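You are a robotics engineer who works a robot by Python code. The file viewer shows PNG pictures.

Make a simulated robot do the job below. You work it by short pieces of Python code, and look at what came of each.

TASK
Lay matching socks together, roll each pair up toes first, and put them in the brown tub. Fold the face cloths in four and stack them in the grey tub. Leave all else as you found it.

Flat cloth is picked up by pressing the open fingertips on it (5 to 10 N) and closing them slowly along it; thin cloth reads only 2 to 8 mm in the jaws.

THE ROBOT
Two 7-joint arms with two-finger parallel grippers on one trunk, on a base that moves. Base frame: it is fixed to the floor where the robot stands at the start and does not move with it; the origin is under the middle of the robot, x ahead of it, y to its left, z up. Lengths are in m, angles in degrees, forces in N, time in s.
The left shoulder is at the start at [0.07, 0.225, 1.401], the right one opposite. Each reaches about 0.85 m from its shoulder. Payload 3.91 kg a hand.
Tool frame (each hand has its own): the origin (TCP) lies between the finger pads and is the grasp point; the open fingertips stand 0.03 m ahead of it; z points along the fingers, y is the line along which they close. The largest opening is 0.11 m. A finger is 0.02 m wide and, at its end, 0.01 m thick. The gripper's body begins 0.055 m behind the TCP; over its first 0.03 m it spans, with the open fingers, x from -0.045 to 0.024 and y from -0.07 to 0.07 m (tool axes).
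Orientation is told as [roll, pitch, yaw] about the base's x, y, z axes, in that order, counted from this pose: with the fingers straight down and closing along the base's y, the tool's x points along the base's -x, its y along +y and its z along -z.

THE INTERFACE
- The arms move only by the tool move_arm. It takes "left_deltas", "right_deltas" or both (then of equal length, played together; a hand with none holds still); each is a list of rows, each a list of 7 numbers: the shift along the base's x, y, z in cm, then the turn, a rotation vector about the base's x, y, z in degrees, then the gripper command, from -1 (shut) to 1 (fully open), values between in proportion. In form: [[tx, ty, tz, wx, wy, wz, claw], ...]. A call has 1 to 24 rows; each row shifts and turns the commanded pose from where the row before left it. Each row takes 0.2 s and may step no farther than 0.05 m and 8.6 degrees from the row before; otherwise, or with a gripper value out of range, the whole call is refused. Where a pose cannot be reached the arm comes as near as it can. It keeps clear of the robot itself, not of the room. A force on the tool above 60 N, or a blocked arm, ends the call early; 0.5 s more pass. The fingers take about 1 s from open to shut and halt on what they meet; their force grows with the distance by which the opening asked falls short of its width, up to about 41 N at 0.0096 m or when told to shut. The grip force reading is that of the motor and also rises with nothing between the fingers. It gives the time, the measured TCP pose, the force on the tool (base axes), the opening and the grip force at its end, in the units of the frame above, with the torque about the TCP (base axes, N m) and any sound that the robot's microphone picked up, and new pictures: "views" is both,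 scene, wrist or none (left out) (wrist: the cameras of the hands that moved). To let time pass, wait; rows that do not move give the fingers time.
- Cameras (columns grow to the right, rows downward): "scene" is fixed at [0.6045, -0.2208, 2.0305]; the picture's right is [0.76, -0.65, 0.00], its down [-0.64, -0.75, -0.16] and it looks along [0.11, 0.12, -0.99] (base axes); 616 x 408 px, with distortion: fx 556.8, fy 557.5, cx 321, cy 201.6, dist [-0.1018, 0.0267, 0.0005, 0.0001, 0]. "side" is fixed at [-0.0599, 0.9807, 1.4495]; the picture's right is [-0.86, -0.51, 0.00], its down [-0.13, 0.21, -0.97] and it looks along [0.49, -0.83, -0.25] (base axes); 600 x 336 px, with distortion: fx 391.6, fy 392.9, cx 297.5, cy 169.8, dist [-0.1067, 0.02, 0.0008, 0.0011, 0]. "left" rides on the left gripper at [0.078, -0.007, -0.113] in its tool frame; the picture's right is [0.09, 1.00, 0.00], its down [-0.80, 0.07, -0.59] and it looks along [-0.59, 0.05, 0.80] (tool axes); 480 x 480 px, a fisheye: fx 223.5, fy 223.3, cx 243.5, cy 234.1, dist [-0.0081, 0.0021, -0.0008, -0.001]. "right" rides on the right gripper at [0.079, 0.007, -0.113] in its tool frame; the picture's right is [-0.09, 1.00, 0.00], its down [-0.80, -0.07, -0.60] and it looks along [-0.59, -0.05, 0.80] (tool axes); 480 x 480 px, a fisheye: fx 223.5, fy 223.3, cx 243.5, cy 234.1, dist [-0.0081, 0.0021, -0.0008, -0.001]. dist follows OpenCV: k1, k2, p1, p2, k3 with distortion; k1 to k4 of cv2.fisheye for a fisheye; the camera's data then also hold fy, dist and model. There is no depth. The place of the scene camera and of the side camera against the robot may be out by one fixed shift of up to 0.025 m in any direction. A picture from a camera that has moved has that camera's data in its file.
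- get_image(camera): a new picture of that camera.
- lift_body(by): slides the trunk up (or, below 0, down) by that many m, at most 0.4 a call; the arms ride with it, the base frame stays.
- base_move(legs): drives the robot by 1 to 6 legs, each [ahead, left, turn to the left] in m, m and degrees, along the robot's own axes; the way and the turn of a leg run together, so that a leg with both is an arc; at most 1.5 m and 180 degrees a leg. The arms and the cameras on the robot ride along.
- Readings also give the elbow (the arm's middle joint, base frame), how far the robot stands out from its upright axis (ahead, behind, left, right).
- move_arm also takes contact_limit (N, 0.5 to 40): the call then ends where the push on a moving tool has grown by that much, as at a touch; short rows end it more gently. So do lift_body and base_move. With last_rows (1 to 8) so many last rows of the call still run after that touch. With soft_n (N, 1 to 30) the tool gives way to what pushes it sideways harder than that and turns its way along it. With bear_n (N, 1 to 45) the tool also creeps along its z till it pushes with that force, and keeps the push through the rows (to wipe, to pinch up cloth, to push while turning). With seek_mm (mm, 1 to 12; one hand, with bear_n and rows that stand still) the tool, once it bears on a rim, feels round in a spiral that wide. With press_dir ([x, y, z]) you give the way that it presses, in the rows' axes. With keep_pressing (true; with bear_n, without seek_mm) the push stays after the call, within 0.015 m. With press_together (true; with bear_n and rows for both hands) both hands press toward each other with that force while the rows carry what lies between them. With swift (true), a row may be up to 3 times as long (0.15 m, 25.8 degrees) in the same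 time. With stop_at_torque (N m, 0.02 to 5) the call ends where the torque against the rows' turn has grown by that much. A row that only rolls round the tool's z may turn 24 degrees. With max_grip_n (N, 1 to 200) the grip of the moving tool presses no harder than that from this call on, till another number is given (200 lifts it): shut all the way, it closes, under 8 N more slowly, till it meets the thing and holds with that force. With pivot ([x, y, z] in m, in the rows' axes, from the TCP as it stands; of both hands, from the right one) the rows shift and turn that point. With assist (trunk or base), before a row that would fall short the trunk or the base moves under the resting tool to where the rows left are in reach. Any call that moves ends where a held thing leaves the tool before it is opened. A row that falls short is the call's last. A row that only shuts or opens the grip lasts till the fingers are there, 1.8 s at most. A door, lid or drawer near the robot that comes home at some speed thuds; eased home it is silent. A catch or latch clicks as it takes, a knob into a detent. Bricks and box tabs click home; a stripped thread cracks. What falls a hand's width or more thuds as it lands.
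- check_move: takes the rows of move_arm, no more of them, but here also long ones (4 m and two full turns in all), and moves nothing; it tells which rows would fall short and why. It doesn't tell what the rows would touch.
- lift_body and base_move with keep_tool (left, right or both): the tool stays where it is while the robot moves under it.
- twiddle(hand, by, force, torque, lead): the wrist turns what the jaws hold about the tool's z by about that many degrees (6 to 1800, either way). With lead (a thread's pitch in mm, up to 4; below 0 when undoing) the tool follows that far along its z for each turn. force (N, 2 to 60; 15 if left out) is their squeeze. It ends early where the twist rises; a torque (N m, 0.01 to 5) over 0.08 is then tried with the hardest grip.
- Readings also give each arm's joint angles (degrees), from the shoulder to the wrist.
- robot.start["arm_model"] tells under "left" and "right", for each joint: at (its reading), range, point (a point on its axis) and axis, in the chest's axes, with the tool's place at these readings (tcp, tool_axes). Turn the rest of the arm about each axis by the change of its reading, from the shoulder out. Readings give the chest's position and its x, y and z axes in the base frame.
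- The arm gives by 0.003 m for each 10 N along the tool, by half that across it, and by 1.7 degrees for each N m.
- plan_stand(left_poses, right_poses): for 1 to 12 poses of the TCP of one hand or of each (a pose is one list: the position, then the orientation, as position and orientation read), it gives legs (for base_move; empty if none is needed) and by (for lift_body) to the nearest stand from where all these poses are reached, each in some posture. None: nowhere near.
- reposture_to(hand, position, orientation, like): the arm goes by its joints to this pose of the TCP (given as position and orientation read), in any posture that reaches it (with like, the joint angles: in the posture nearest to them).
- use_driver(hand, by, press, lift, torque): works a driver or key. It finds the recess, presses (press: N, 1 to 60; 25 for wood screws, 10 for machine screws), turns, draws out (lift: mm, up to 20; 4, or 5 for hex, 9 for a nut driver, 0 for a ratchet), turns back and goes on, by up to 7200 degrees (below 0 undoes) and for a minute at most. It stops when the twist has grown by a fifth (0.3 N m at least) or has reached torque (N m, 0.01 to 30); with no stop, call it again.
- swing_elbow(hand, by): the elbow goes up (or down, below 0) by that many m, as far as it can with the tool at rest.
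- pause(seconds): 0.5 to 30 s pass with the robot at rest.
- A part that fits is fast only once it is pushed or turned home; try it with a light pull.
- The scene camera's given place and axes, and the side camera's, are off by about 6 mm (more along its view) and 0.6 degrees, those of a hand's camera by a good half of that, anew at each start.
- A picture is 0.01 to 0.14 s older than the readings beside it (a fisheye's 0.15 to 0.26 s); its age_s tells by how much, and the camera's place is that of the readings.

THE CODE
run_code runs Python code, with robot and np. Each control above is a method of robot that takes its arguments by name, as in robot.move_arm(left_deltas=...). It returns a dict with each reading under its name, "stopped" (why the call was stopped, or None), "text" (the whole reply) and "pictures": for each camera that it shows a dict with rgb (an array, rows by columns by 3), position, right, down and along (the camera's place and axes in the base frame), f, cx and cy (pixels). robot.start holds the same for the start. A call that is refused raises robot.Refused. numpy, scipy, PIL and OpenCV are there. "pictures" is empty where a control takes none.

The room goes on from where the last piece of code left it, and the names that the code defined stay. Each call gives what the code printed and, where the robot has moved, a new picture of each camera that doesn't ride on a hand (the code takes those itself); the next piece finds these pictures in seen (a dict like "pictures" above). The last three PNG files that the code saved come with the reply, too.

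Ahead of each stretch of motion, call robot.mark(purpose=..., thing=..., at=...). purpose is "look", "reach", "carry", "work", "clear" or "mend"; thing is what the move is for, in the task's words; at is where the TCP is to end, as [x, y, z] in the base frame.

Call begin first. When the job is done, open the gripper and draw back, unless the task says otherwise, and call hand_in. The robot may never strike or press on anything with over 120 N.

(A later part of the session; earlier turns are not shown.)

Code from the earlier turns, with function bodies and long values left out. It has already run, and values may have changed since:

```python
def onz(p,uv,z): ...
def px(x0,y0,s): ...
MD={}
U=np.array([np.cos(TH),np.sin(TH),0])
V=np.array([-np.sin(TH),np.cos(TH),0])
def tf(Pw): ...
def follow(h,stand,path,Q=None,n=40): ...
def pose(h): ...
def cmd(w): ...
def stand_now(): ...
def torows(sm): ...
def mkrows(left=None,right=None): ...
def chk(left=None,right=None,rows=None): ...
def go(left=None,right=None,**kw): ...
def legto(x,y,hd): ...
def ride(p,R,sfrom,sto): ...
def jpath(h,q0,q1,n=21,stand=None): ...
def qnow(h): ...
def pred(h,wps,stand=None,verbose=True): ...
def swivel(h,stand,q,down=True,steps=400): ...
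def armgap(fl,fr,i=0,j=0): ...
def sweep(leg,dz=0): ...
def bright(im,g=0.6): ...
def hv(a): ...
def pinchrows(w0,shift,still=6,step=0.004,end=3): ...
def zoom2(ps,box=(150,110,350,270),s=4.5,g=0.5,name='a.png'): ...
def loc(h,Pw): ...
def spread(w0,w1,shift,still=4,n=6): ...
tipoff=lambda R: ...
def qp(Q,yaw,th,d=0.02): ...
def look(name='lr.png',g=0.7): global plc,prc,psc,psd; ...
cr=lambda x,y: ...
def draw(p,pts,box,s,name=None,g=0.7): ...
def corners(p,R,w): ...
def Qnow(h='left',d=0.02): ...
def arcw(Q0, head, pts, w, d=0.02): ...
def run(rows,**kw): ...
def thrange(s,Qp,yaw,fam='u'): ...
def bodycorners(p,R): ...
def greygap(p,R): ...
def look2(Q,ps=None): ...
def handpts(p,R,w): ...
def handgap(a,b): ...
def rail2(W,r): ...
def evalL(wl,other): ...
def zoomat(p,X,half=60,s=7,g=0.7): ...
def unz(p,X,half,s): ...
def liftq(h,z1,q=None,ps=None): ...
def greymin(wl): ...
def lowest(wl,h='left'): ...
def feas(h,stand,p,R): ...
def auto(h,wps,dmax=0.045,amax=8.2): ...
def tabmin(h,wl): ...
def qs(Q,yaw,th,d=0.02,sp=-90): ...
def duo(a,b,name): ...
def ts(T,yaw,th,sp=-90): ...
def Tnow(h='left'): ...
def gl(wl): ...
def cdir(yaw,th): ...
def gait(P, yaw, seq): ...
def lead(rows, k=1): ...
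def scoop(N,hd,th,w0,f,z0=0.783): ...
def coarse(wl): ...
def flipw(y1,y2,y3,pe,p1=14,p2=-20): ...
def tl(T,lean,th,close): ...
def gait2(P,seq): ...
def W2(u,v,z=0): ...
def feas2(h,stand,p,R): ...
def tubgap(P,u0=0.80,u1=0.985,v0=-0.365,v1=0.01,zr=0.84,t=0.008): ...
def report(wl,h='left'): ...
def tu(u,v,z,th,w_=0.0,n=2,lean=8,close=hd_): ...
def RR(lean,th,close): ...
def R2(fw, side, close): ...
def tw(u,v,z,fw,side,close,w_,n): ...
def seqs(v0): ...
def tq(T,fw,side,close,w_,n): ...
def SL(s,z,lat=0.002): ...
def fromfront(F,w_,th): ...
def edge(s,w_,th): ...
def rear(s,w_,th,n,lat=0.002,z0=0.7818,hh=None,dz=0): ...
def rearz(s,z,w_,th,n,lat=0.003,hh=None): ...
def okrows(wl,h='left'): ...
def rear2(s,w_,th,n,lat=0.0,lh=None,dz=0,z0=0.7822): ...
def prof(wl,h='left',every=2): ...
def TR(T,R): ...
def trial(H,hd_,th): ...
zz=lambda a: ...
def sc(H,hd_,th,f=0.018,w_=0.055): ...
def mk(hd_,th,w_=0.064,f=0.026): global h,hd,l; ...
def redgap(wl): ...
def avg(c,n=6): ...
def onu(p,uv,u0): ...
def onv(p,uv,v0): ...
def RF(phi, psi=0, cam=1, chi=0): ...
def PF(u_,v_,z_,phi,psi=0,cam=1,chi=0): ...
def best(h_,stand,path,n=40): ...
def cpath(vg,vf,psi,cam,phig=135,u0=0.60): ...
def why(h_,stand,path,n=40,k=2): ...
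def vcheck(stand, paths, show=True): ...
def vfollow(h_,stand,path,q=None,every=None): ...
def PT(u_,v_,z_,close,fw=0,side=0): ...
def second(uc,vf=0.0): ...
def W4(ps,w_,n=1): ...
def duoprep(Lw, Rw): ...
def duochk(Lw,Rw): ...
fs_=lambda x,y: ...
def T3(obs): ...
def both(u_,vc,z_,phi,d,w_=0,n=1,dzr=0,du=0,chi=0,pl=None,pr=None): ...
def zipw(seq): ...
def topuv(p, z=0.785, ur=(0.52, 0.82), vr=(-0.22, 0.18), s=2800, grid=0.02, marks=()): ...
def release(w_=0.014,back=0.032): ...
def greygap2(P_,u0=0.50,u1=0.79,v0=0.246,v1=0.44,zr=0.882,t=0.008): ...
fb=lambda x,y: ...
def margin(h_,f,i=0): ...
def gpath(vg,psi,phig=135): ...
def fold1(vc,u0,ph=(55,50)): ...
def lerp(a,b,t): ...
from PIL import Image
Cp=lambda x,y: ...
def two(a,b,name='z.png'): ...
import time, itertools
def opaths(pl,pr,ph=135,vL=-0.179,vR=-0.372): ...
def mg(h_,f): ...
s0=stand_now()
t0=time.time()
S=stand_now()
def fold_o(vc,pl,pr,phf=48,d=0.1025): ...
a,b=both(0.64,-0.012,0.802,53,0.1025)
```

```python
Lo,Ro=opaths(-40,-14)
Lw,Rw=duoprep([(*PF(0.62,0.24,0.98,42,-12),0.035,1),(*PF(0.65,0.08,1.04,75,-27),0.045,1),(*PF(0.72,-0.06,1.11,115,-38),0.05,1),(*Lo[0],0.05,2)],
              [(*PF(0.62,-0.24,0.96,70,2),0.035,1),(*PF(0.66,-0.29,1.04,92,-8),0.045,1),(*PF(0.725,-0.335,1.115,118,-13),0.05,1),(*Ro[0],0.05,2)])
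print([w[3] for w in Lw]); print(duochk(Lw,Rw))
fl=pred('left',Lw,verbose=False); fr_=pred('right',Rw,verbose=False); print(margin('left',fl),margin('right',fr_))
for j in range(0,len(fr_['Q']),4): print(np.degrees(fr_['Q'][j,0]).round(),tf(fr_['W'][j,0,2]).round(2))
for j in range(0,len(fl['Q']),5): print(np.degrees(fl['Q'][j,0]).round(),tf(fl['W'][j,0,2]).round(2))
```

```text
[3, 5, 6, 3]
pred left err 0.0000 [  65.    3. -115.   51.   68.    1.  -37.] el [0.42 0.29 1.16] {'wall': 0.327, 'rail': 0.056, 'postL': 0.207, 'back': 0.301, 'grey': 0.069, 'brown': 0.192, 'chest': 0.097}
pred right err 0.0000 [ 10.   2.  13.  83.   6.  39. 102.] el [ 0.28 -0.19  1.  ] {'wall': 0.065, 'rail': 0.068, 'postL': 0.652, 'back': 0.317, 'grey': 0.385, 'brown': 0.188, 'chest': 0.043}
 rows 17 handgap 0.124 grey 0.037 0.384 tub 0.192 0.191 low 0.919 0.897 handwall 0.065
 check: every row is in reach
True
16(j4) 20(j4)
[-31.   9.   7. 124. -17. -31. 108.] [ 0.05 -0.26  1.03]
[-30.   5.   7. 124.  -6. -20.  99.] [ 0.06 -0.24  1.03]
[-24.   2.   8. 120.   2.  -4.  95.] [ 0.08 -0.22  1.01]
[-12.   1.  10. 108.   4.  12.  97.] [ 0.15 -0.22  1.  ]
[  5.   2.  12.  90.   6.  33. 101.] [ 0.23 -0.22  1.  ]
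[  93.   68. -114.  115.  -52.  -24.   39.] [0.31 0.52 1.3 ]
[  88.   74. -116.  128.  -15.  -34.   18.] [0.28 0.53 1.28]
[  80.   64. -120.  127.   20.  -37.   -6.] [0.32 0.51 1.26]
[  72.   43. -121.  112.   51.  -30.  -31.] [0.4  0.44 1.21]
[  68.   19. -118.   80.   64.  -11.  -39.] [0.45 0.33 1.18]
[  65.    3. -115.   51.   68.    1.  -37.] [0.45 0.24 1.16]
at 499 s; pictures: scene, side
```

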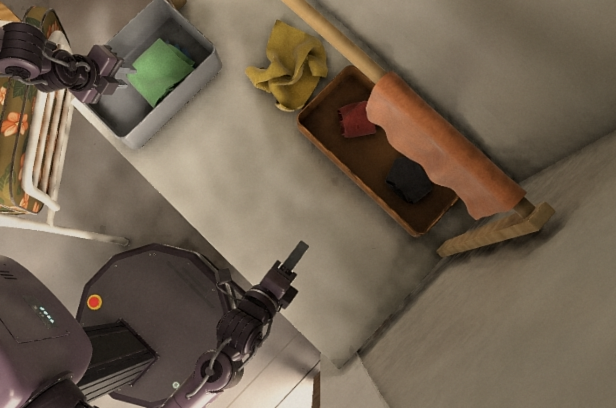

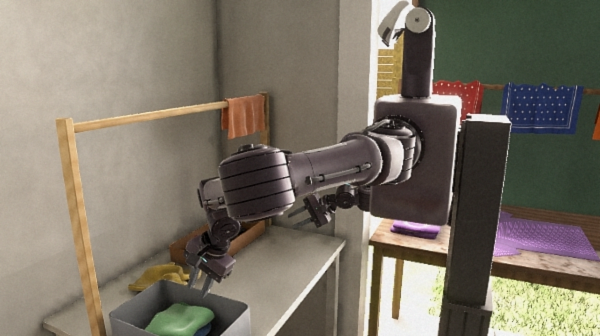

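```python
robot.mark(purpose='reach',thing='orange face cloth, hem corners',at=list(Lo[1][0]))
go(left=Lw,right=Rw)
look()
```

```text
text: ["left joints allow a turn about the tool's z of: [150.0, -290.0]", "right joints allow a turn about the tool's z of: [80.0, -320.0]", 'stops so far: 1, the hardest at 101 N']
  left [0.7569, -0.0243, 1.1421] [127.6, 27.1, -114.2] F [-0.5, 2.9, 1.6] w 0.0486 g 0.0 q [66.1, 3.7, -115.6, 52.7, 68.6, -0.5, -38.0] el [0.426, 0.293, 1.167]
  right [0.7756, -0.2671, 1.1378] [134.1, 9.6, -93.6] F [4.2, -2.1, 1.4] w 0.0493 g 0.0 q [9.9, 1.2, 12.8, 84.2, 5.2, 39.6, 101.4] el [0.279, -0.189, 1.004]
  t 503.9 stand (0.112, 0.0295, 6.8, 1.2961)
at 504 s; pictures: scene, side, lr.png
```

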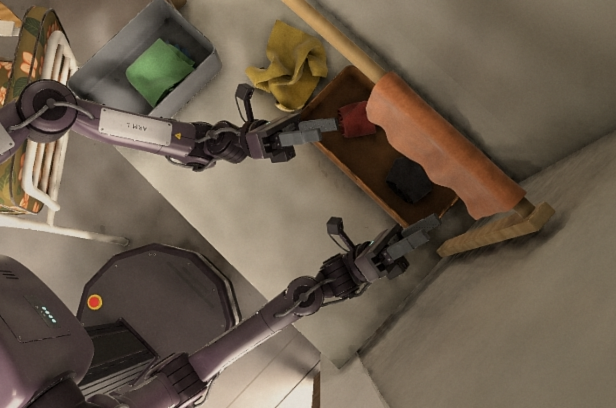

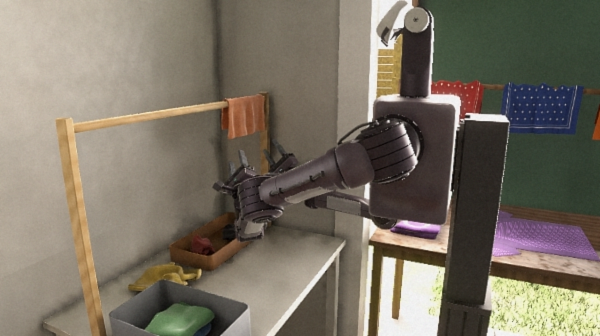

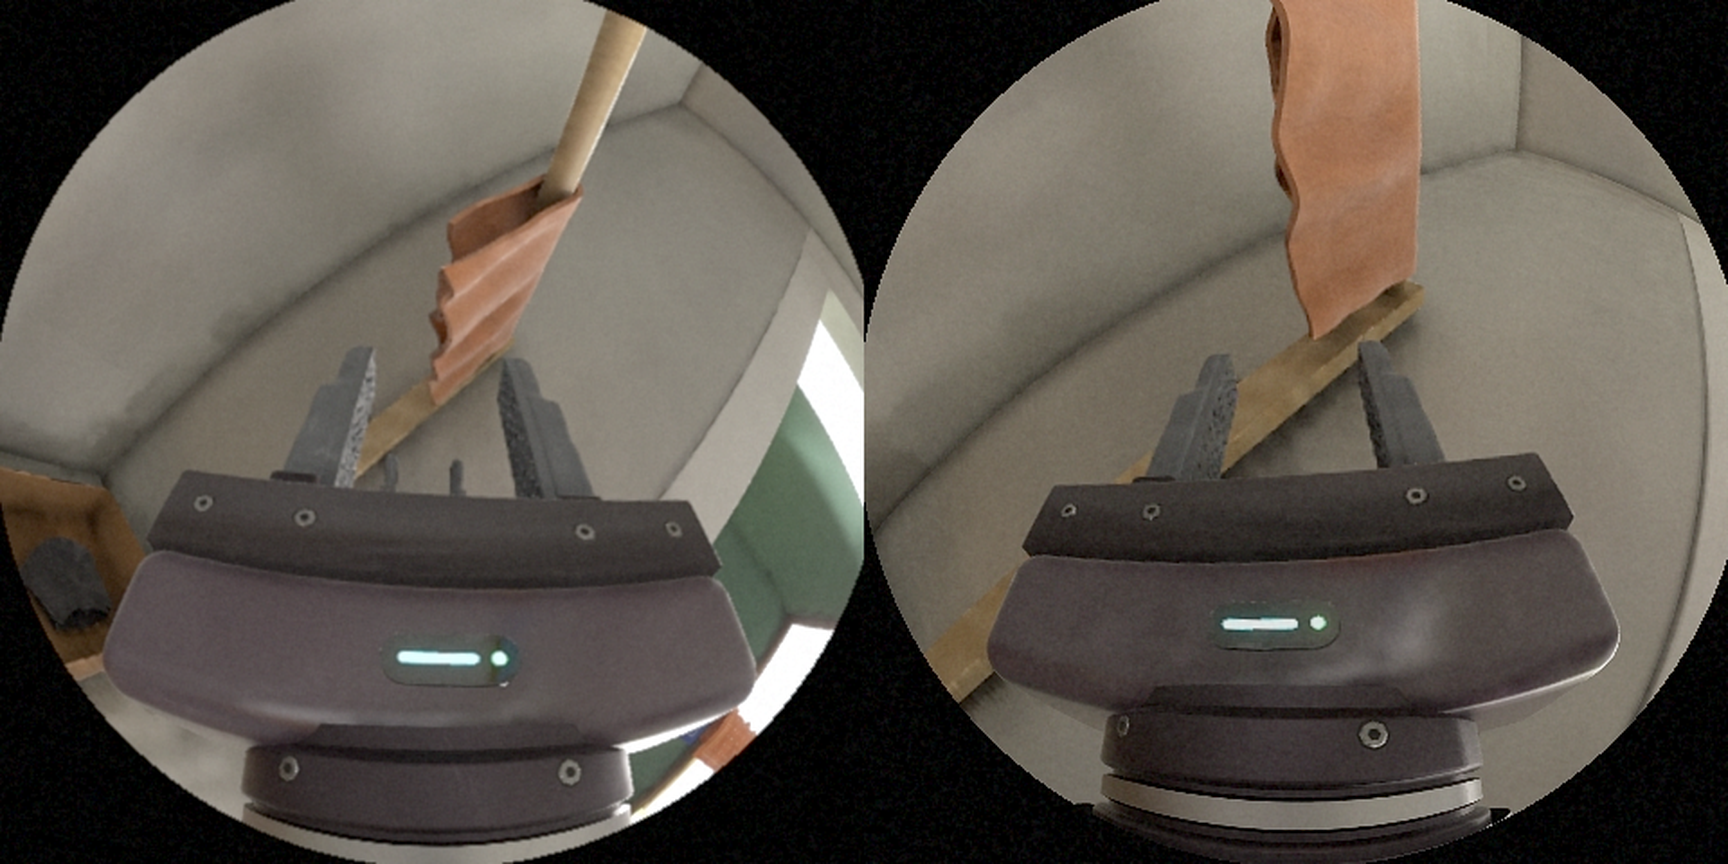

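```python
plc=avg('left',4); prc=avg('right',4); psc=avg('scene',4); psd=avg('side',4)
XL=W2(0.819,-0.156,1.207); XR=W2(0.806,-0.395,1.207)
def quad(ims,name='q.png'):
    ims=[np.asarray(i) for i in ims]; h=len(ims)//2
    Image.fromarray(np.vstack([np.hstack(ims[:h]),np.hstack(ims[h:])]).astype(np.uint8)).save(name)
quad([zoomat(plc,XL,30,8),zoomat(psd,XL,30,8),zoomat(psc,XL,30,8),zoomat(prc,XR,30,8),zoomat(plc,XR,30,8),zoomat(psc,XR,30,8)])
```

```text
at 504 s; pictures: q.png
```

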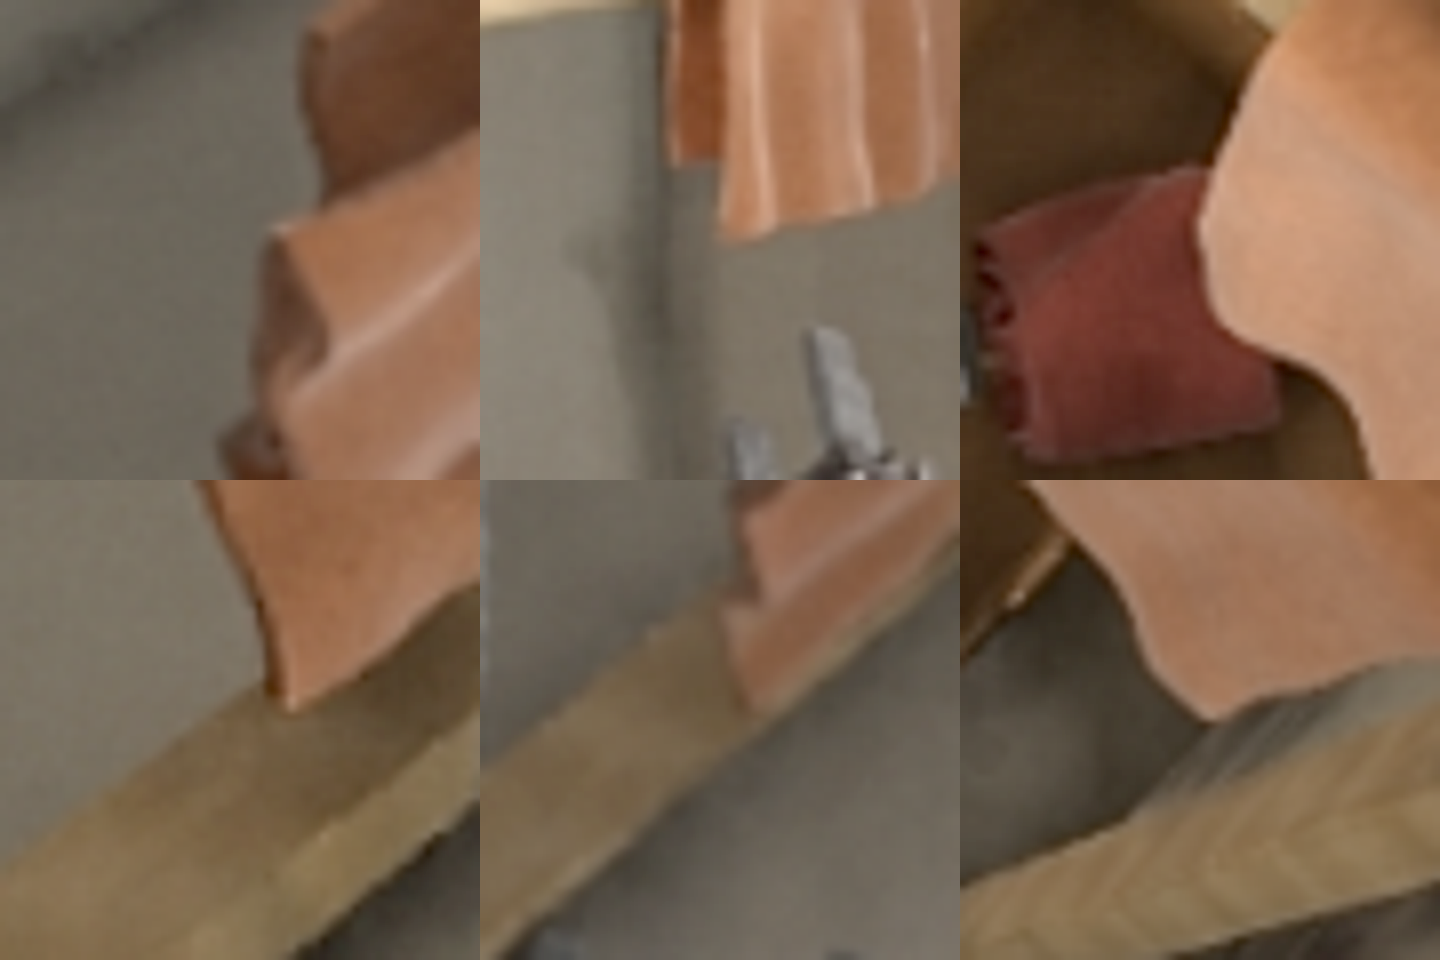

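```python
def zz(p,X,i,half=30,s=8,nc=3):
    f=unz(p,X,half,s); W_=2*half*s
    return lambda x,y:f(x-(i%nc)*W_,y-(i//nc)*W_)
print('L',T3([(plc,zz(plc,XL,0)(272,233)),(psd,zz(psd,XL,1)(724,242)),(psc,zz(psc,XL,2)(1201,235))]))
print('Lback',T3([(plc,zz(plc,XL,0)(312,30)),(psd,zz(psd,XL,1)(674,163))]))
print('R',T3([(prc,zz(prc,XR,3)(282,710)),(plc,zz(plc,XR,4)(748,716)),(psc,zz(psc,XR,5)(1212,720))]))
print('R hands only',T3([(prc,zz(prc,XR,3)(282,710)),(plc,zz(plc,XR,4)(748,716))]))
Rp=px(-480,0,1.8)
for q_ in[(1290,236),(1293,200),(1275,135),(1283,60),(1300,300)]: print('hem',onz(prc,Rp(*q_),1.207)[0]@U,onz(prc,Rp(*q_),1.207)[0]@V)
# post: front inner edge and back inner edge at u=0.808 / 0.84
print('post front inner edge',onu(prc,zz(prc,XR,3)(300,855),0.808),onu(prc,zz(prc,XR,3)(470,728),0.808))
print('post back inner edge',onu(prc,zz(prc,XR,3)(20,862),0.842),onu(prc,zz(prc,XR,3)(250,692),0.842))
print('post front at wall',onu(prc,zz(prc,XR,3)(310,945),0.808))
```

```text
L (array([ 0.8176, -0.1552,  1.2099]), [array([-0.7,  0.1]), array([-0.1, -0.2]), array([-0.3,  0.4])])
Lback (array([ 0.8438, -0.1601,  1.2414]), [array([-0.5, -0.9]), array([0.4, 0. ])])
R (array([ 0.8046, -0.3957,  1.2126]), [array([0.1, 0.1]), array([-0.3, -0.6]), array([-0.4,  0.6])])
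R hands only (array([ 0.8034, -0.3943,  1.2117]), [array([ 0.3, -0. ]), array([-0.2,  0. ])])
hem 0.8075827389180291 -0.32700774511239084
hem 0.8027053624914341 -0.3068686236281517
hem 0.8094234891287986 -0.27522466638312465
hem 0.7992675402109926 -0.24031609429266038
hem 0.8055729728141047 -0.36485184361703704
post front inner edge [ 0.808  -0.4274  1.2168] [ 0.808  -0.4291  1.2573]
post back inner edge [ 0.842  -0.429   1.1906] [ 0.842  -0.4286  1.2419]
post front at wall [ 0.808  -0.447   1.2173]
at 504 s; pictures: none, as the robot has not moved
```

```python
GL=PF(0.817,-0.180,1.236,135,-40); GRr=PF(0.811,-0.372,1.237,135,-14)
Lw,Rw=duoprep([(*GL,0.05,5)],[(*GRr,0.05,5)])
ok=duochk(Lw,Rw); print(tf(handpts(*GRr,0.05))[:,1].min())
if ok: go(left=Lw,right=Rw)
look()
```

```text
pred left err 0.0000 [  70.  -10. -108.   33.   57.    3.  -29.] el [0.43 0.22 1.19] {'wall': 0.27, 'rail': -0.02, 'postL': 0.344, 'back': 0.249, 'grey': 0.156, 'brown': 0.193, 'chest': 0.077}
pred right err 0.0000 [ 21.   4.  13.  81.   5.  31. 101.] el [ 0.34 -0.2   1.03] {'wall': 0.048, 'rail': -0.007, 'postL': 0.662, 'back': 0.268, 'grey': 0.463, 'brown': 0.186, 'chest': 0.044}
 rows 5 handgap 0.084 grey 0.253 0.489 tub 0.190 0.189 low 1.004 0.978 handwall 0.048
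 check: every row is in reach
-0.3950999465564481
  text: ["left joints allow a turn about the tool's z of: [160.0, -260.0]", "right joints allow a turn about the tool's z of: [90.0, -320.0]", 'stops so far: 1, the hardest at 101 N']
  left [0.8124, -0.0734, 1.2193] [127.5, 27.0, -114.8] F [0.0, 1.7, 2.2] w 0.0486 g 0.1 q [71.1, -6.6, -107.8, 39.0, 57.3, 2.0, -31.9] el [0.439, 0.239, 1.195]
  right [0.824, -0.277, 1.2165] [134.3, 10.0, -94.1] F [4.8, -2.9, 1.1] w 0.0493 g 0.0 q [20.8, 3.3, 13.0, 82.7, 4.5, 30.3, 100.2] el [0.334, -0.194, 1.023]
  t 506.2 stand (0.112, 0.0295, 6.8, 1.2961)
at 507 s; pictures: scene, side, lr.png
```

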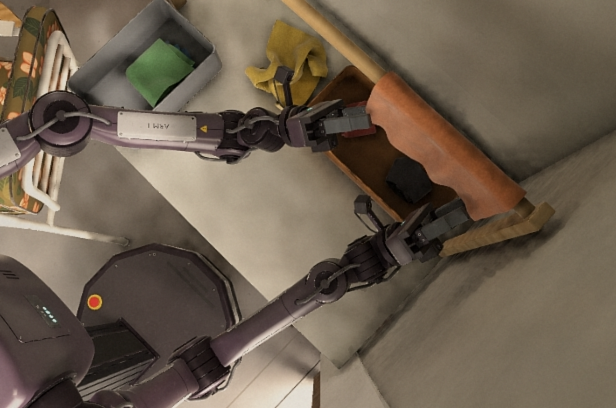

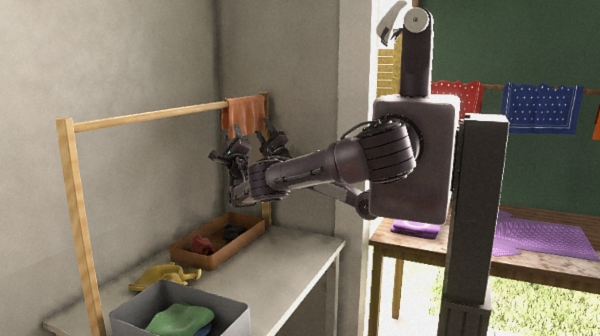

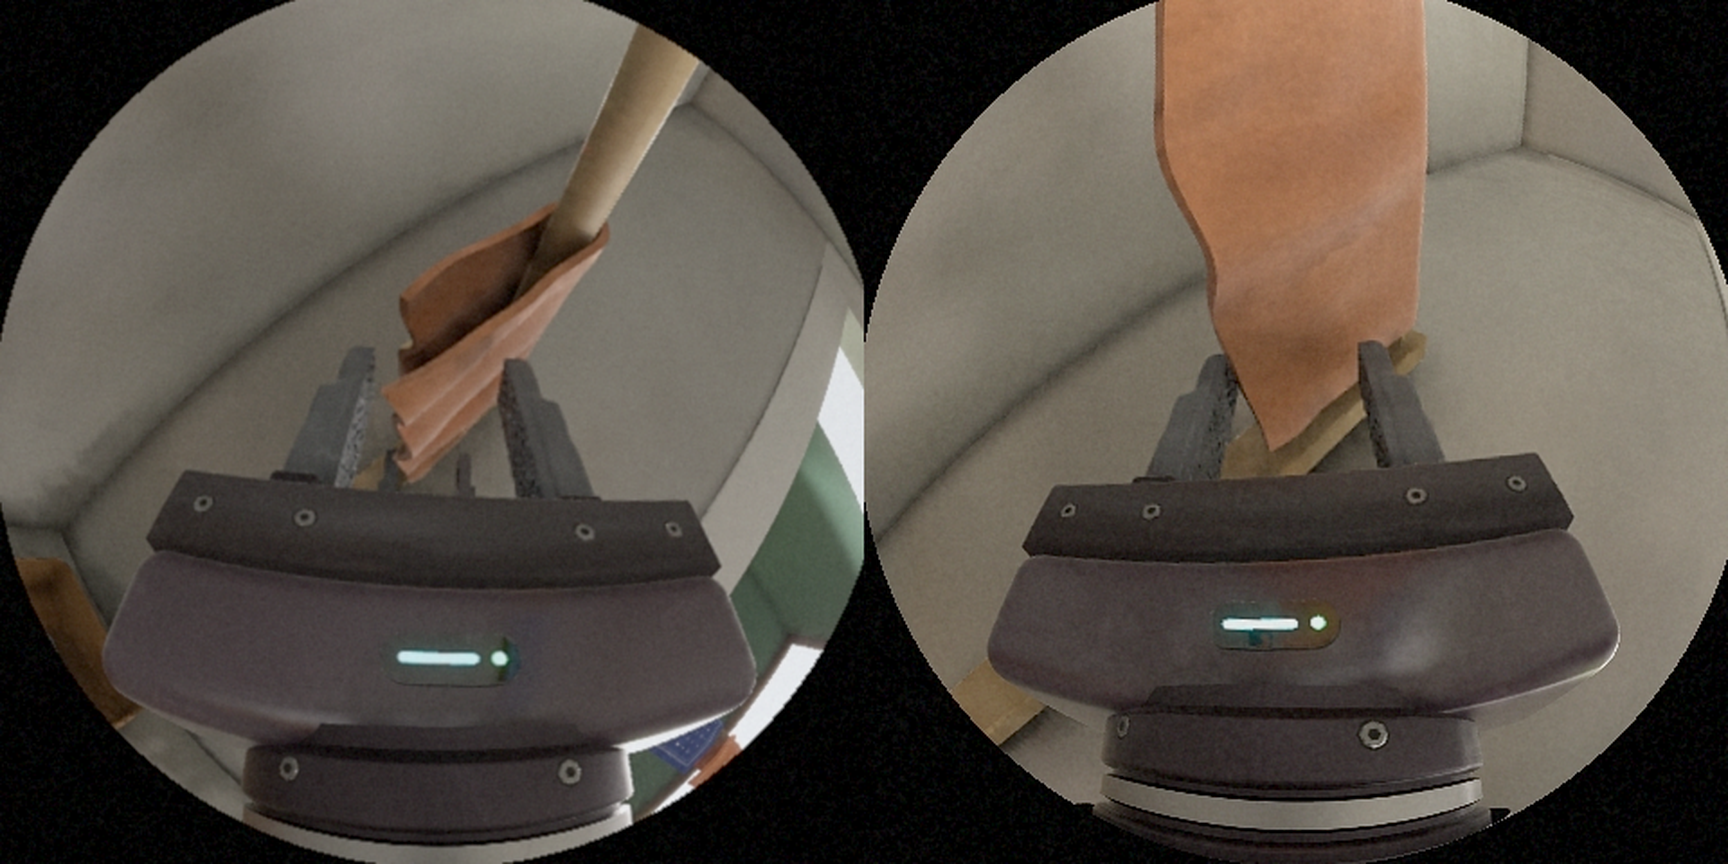

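```python
run({'left':[[0,0,0,0,0,0,-1.]],'right':[[0,0,0,0,0,0,-1.]]})
look()
```

```text
text: ["left joints allow a turn about the tool's z of: [160.0, -260.0]", "right joints allow a turn about the tool's z of: [90.0, -320.0]", 'stops so far: 1, the hardest at 101 N']
  left [0.8125, -0.0733, 1.22] [127.3, 27.1, -114.9] F [0.0, 2.1, 2.2] w 0.0031 g 41.5 q [71.4, -6.2, -107.8, 39.7, 57.0, 1.7, -32.1] el [0.44, 0.241, 1.196]
  right [0.8239, -0.2771, 1.2168] [134.1, 10.2, -94.1] F [4.7, -3.0, 1.5] w 0.0027 g 41.3 q [20.7, 3.2, 13.1, 83.0, 4.5, 29.9, 100.2] el [0.334, -0.193, 1.023]
  t 508.1 stand (0.112, 0.0295, 6.8, 1.2961)
at 508 s; pictures: scene, side, lr.png
```

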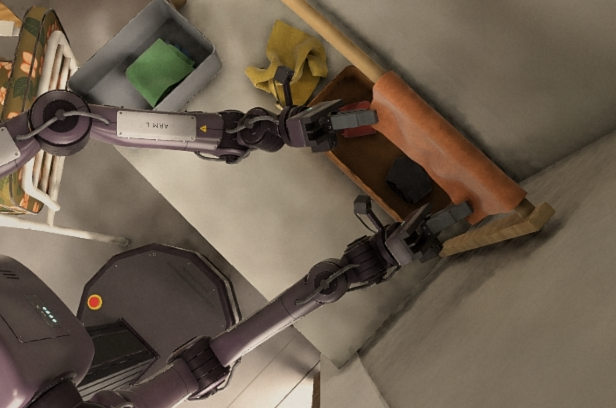

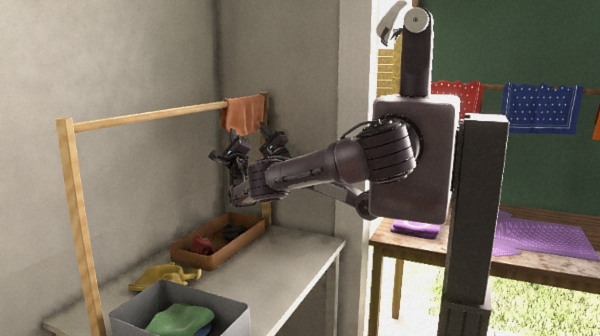

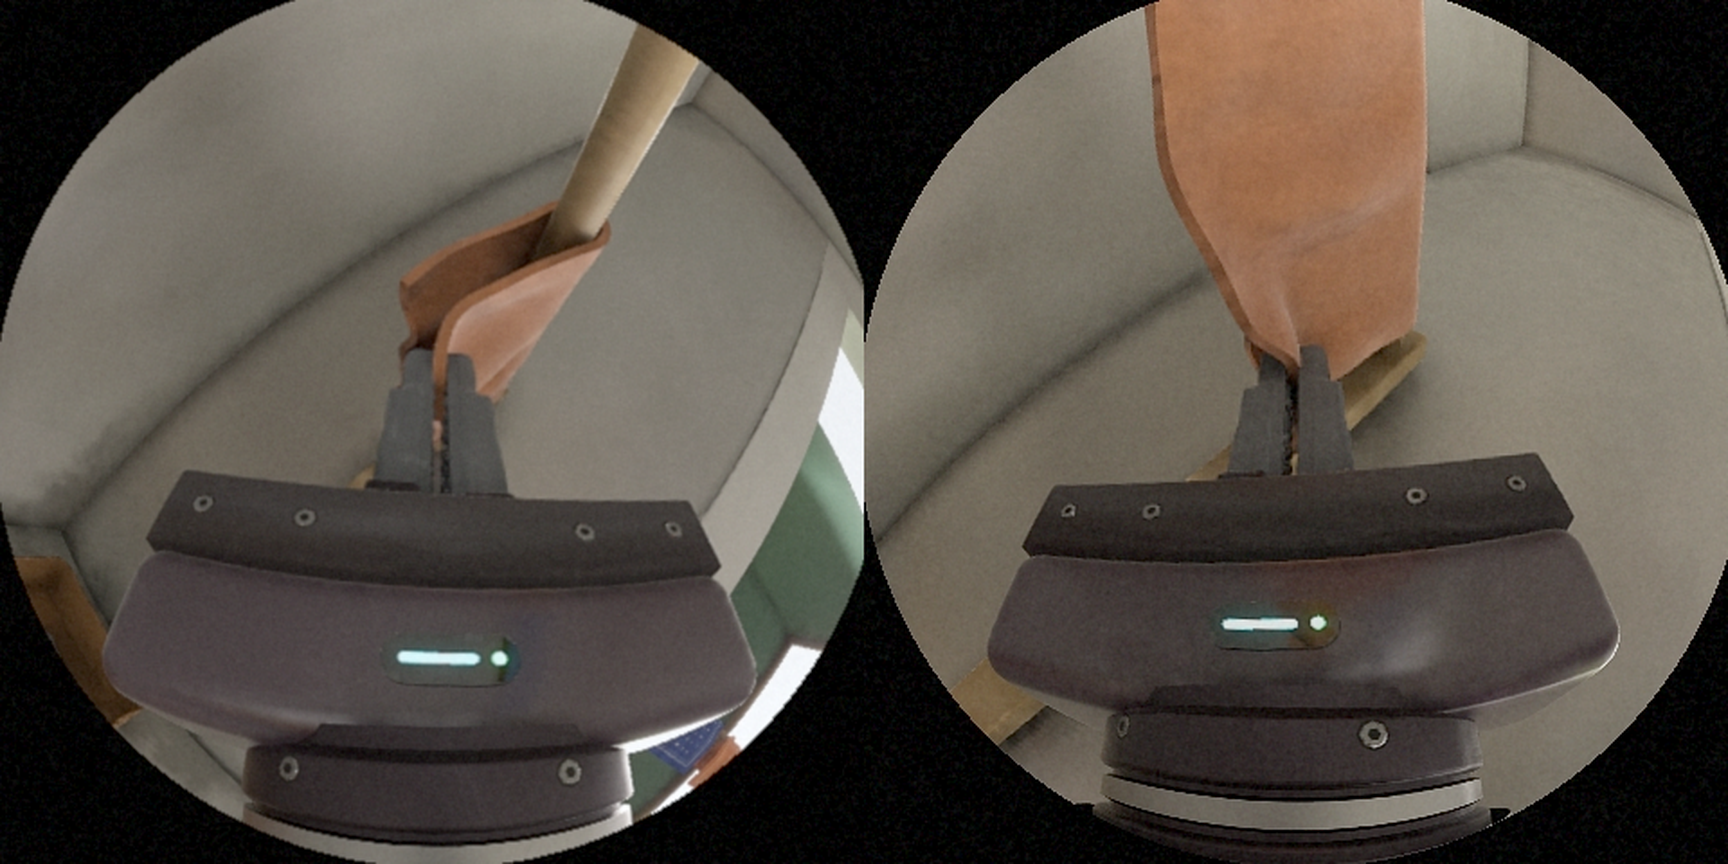

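```python
seq=[both(0.79,-0.274,1.221,124,0.098,0,2,pl=-40,pr=-14),both(0.742,-0.266,1.192,103,0.1005,0,3,pl=-38,pr=-13),both(0.697,-0.245,1.165,86,0.1015,0,3,pl=-35,pr=-11)]
Lw,Rw=zipw(seq); ok=duochk(Lw,Rw)
print(margin('left',pred('left',Lw,verbose=False)),margin('right',pred('right',Rw,verbose=False)))
robot.mark(purpose='carry',thing='orange face cloth off the rail',at=list(seq[-1][0][0]))
if ok: go(left=Lw,right=Rw)
look()
```

```text
pred left err 0.0000 [ 72.  20. -97. 103.  24. -45. -21.] el [0.42 0.38 1.21] {'wall': 0.271, 'rail': -0.019, 'postL': 0.304, 'back': 0.25, 'grey': 0.24, 'brown': 0.224, 'chest': 0.078}
pred right err 0.0000 [ -7.   9.  18. 128.  -7. -37. 104.] el [ 0.2  -0.24  1.  ] {'wall': 0.048, 'rail': -0.005, 'postL': 0.668, 'back': 0.269, 'grey': 0.46, 'brown': 0.232, 'chest': 0.052}
 rows 8 handgap 0.084 grey 0.336 0.532 tub 0.252 0.244 low 1.083 1.057 handwall 0.048
 check: every row is in reach
14(j2) 16(j4)
  text: ["left joints allow a turn about the tool's z of: [190.0, -190.0]", "right joints allow a turn about the tool's z of: [60.0, -320.0]", 'stops so far: 1, the hardest at 101 N']
  left [0.6814, -0.0526, 1.1665] [86.8, -2.1, -118.3] F [0.2, 0.3, 2.5] w 0.0031 g 40.7 q [73.8, 20.9, -98.5, 104.7, 25.5, -46.5, -21.5] el [0.42, 0.38, 1.213]
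  right [0.7005, -0.2664, 1.1673] [86.2, -1.0, -94.6] F [2.0, -1.4, 1.8] w 0.0027 g 41.6 q [-7.3, 9.5, 17.1, 128.6, -6.8, -36.7, 103.9] el [0.196, -0.243, 1.001]
  t 510.5 stand (0.112, 0.0295, 6.8, 1.2961)
at 513 s; pictures: scene, side, lr.png
```

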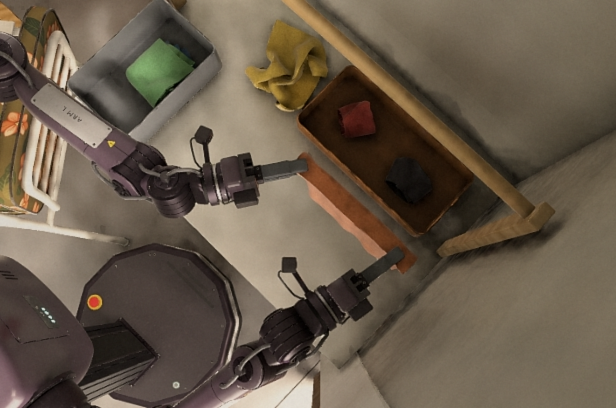

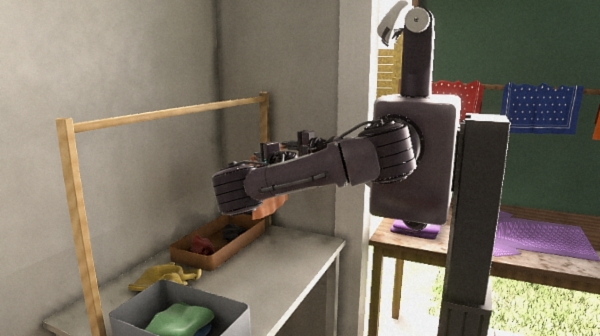

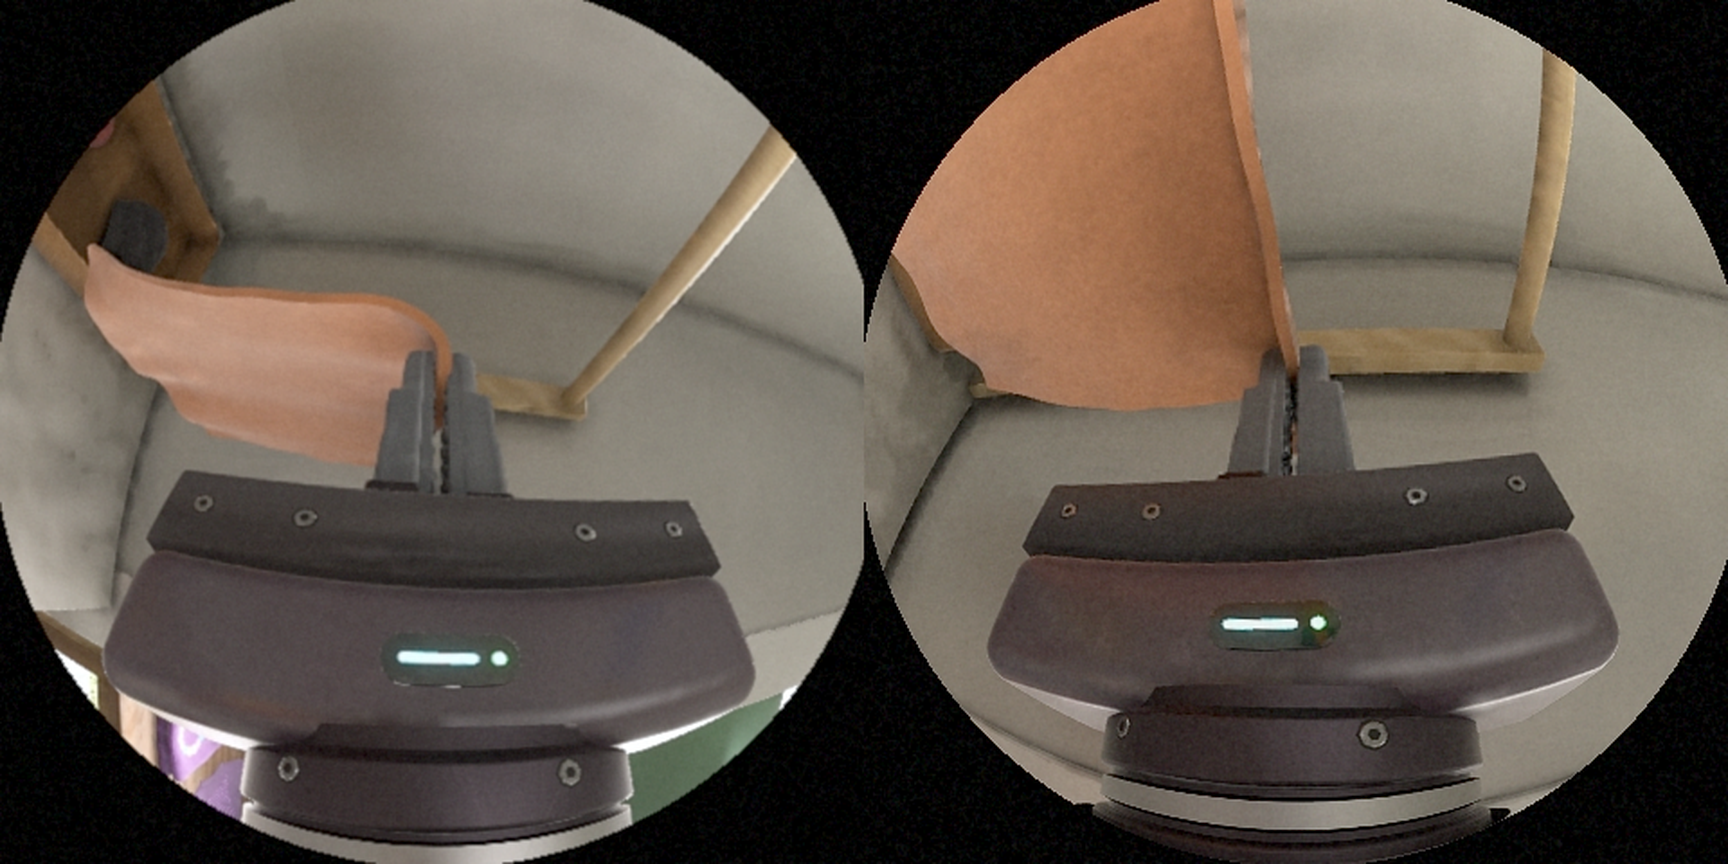

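```python
def fold_seq(vc,pl,pr,du=0.012,d=0.1015):
    A=[both(0.675,(vc-0.245)/2,1.105,66,d,0,2,pl=(pl-35)/2,pr=(pr-11)/2),both(0.612+du,vc,1.047,50,d,0,3,pl=pl,pr=pr),both(0.608+du,vc,1.02,49,d,0,2,pl=pl,pr=pr)]
    B=[both(u_+du,vc,z_,ph,d,0,n_,pl=pl,pr=pr) for u_,z_,ph,n_ in[(0.655,0.985,49,3),(0.71,0.94,49,3),(0.745,0.905,48,3)]]
    C=[both(u_+du,vc,z_,ph,d,0,n_,pl=pl,pr=pr) for u_,z_,ph,n_ in[(0.72,0.895,48,2),(0.685,0.862,48,2),(0.656,0.822,48,2),(0.64,0.803,48,2)]]
    return A,B,C
for vc in(-0.12,-0.16,-0.2):
  for pl,pr in((-33,-10),(-28,-6)):
    A,B,C=fold_seq(vc,pl,pr); sq=A+B+C
    fl=follow('left',stand_now(),[pose('left')]+[a[:2] for a,b in sq],Q=qnow('left')); fr_=follow('right',stand_now(),[pose('right')]+[b[:2] for a,b in sq],Q=qnow('right'))
    print(vc,pl,pr,'L e%.3f m%s c%.2f'%(fl['err'][0],margin('left',fl),fl['rc']['chest'][0]),'low %.3f'%handpts(*sq[-1][0][:2],0.014)[:,2].min(),'| R e%.3f m%s c%.2f w%.2f'%(fr_['err'][0],margin('right',fr_),fr_['rc']['chest'][0],fr_['rc']['wall'][0]),np.degrees(fr_['Q'][-1,0]).round().astype(int).tolist(),'low %.3f'%handpts(*sq[-1][1][:2],0.014)[:,2].min(),'el',tf(fr_['W'][:,0,2])[:,1].min().round(2))
```

```text
-0.12 -33 -10 L e0.000 m22(j4) c0.14 low 0.785 | R e0.000 m10(j4) c0.07 w0.07 [-10, 16, -20, 98, 24, -40, 99] low 0.788 el -0.39
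-0.12 -28 -6 L e0.000 m23(j4) c0.14 low 0.786 | R e0.000 m8(j4) c0.07 w0.07 [-12, 18, -17, 99, 15, -40, 105] low 0.788 el -0.32
-0.16 -33 -10 L e0.000 m26(j4) c0.12 low 0.785 | R e0.000 m9(j4) c0.07 w0.07 [-12, 21, -16, 98, 17, -40, 106] low 0.788 el -0.32
-0.16 -28 -6 L e0.000 m27(j4) c0.12 low 0.786 | R e0.000 m9(j4) c0.05 w0.07 [-13, 22, -12, 99, 8, -38, 111] low 0.788 el -0.31
-0.2 -33 -10 L e0.000 m31(j4) c0.10 low 0.785 | R e0.000 m10(j4) c0.06 w0.07 [-13, 24, -10, 98, 9, -38, 111] low 0.788 el -0.32
-0.2 -28 -6 L e0.000 m32(j4) c0.10 low 0.786 | R e0.000 m12(j4) c0.02 w0.07 [-14, 23, -5, 98, 0, -36, 113] low 0.788 el -0.32
at 513 s; pictures: none, as the robot has not moved
```

```python
vc=-0.17; psL,psR=-32,-9
A,B,C=fold_seq(vc,psL,psR)
Lw,Rw=zipw(A+B); ok=duochk(Lw,Rw)
robot.mark(purpose='work',thing='orange face cloth, first fold',at=list(C[-1][0][0]))
if ok: go(left=Lw,right=Rw)
look()
```

```text
pred left err 0.0000 [ 55.  20. -82.  75. -13. -23.   4.] el [0.38 0.37 1.13] {'wall': 0.304, 'rail': 0.116, 'postL': 0.304, 'back': 0.319, 'grey': 0.155, 'brown': 0.09, 'chest': 0.125}
pred right err 0.0000 [  7.  19. -10.  95.   3. -54. 108.] el [ 0.27 -0.27  1.02] {'wall': 0.068, 'rail': 0.124, 'postL': 0.593, 'back': 0.325, 'grey': 0.399, 'brown': 0.097, 'chest': 0.074}
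 rows 17 handgap 0.092 grey 0.152 0.403 tub 0.071 0.074 low 0.893 0.895 handwall 0.069
 check: every row is in reach
  text: ["left joints allow a turn about the tool's z of: [230.0, -170.0]", "right joints allow a turn about the tool's z of: [70.0, -360.0]", 'stops so far: 1, the hardest at 101 N']
  left [0.7409, 0.0275, 0.9214] [52.8, -20.9, -108.9] F [0.0, 0.7, 1.6] w 0.0027 g 41.0 q [54.6, 21.0, -82.1, 76.9, -12.6, -23.5, 3.6] el [0.381, 0.376, 1.132]
  right [0.7604, -0.1855, 0.9249] [48.3, -5.8, -90.7] F [1.3, -0.4, 1.1] w 0.0027 g 41.7 q [6.6, 18.2, -9.9, 95.9, 3.7, -54.6, 107.0] el [0.27, -0.27, 1.014]
  t 521.1 stand (0.112, 0.0295, 6.8, 1.2958)
at 521 s; pictures: scene, side, lr.png
```

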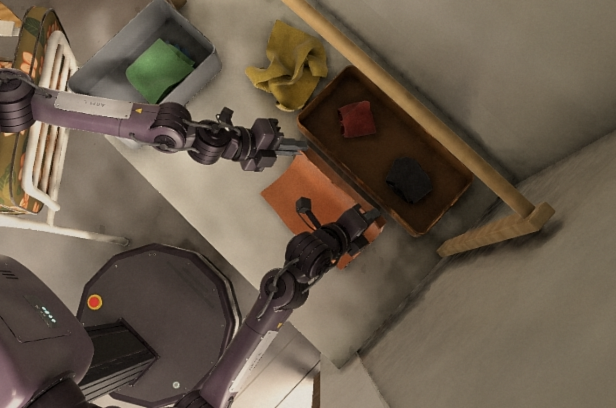

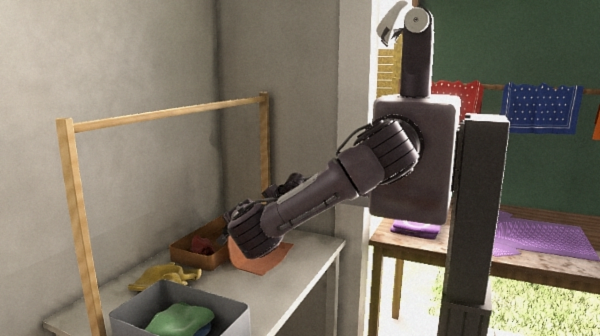

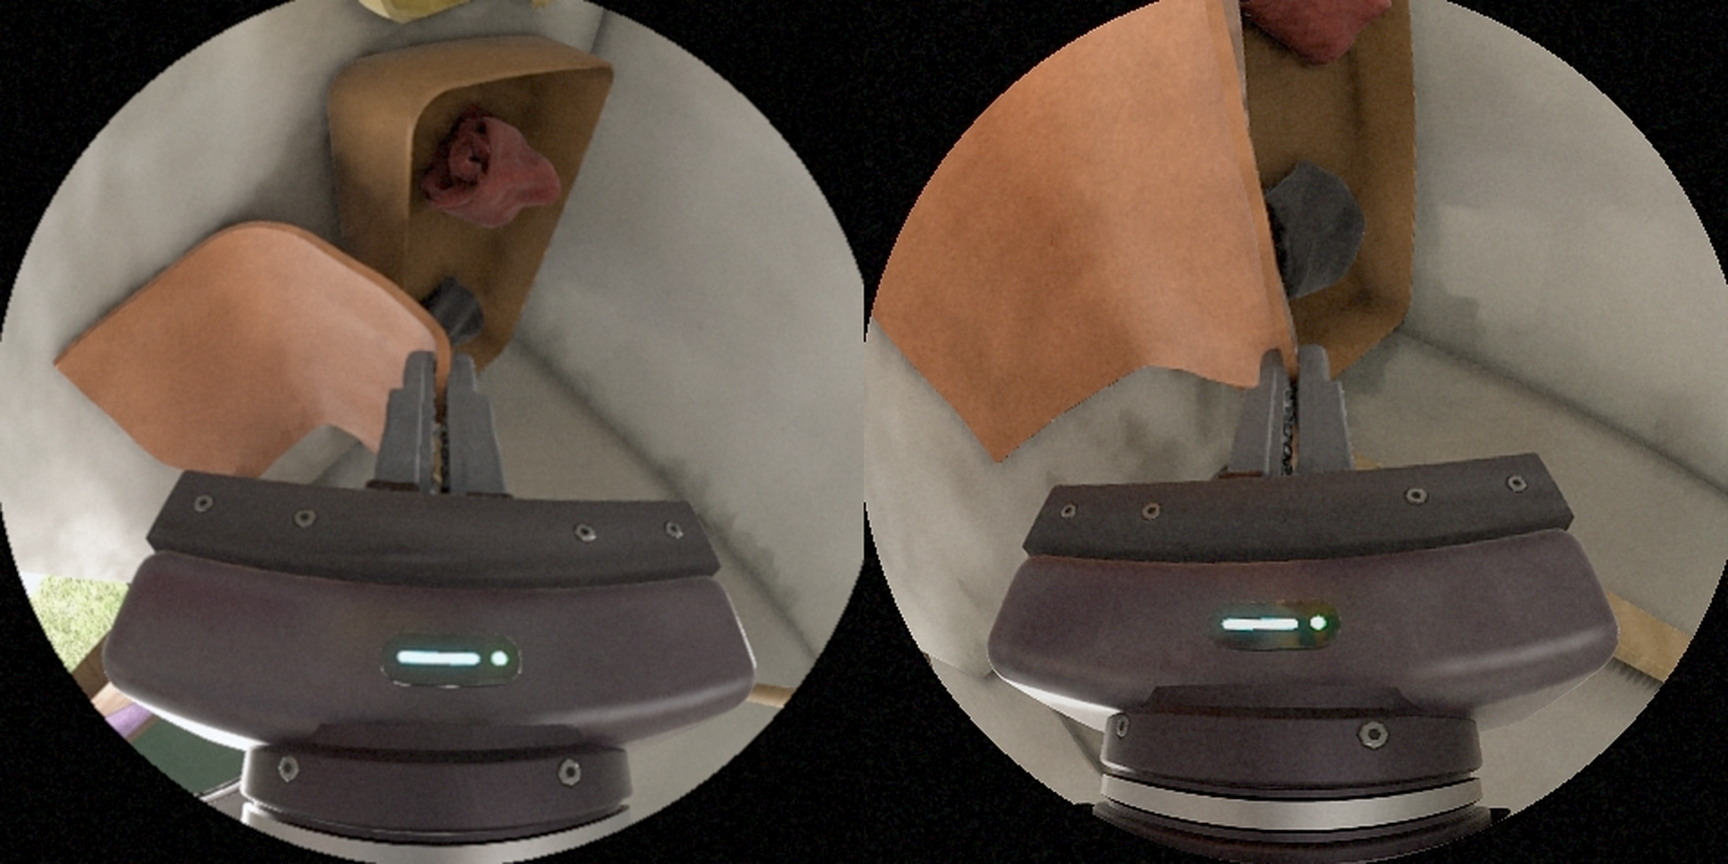

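```python
Lp=px(0,0,1.8); Rp=px(-480,0,1.8)
print('L corner',tf(onz(plc,Lp(53,363),0.784)),tf(onz(psc,(260.5,194),0.784)))
print('R corner',tf(onz(prc,Rp(1000,462),0.784)),tf(onz(psd,(293.5,244.5),0.784)))
print('L edge',tf(onz(plc,Lp(140,292),0.784)),tf(onz(plc,Lp(200,243),0.784)),'R edge',tf(onz(prc,Rp(1080,405),0.784)),tf(onz(prc,Rp(1130,376),0.784)))
print('near edge',tf(onz(plc,Lp(110,420),0.784)),tf(onz(plc,Lp(160,464),0.784)),tf(onz(prc,Rp(880,328),0.784)),tf(onz(prc,Rp(940,392),0.784)))
two(zoomat(plc,Tnow('left'),50,8),zoomat(prc,Tnow('right'),50,8))
```

```text
L corner [[ 0.6285 -0.0432  0.784 ]] [[ 0.6302 -0.0442  0.784 ]]
R corner [[ 0.631  -0.3024  0.784 ]] [[ 0.6315 -0.2954  0.784 ]]
L edge [[ 0.6834 -0.0487  0.784 ]] [[ 0.7202 -0.0472  0.784 ]] R edge [[ 0.6924 -0.3056  0.784 ]] [[ 0.7299 -0.3098  0.784 ]]
near edge [[ 0.6216 -0.1022  0.784 ]] [[ 0.6131 -0.1724  0.784 ]] [[ 0.6182 -0.1971  0.784 ]] [[ 0.6276 -0.2448  0.784 ]]
at 521 s; pictures: z.png
```

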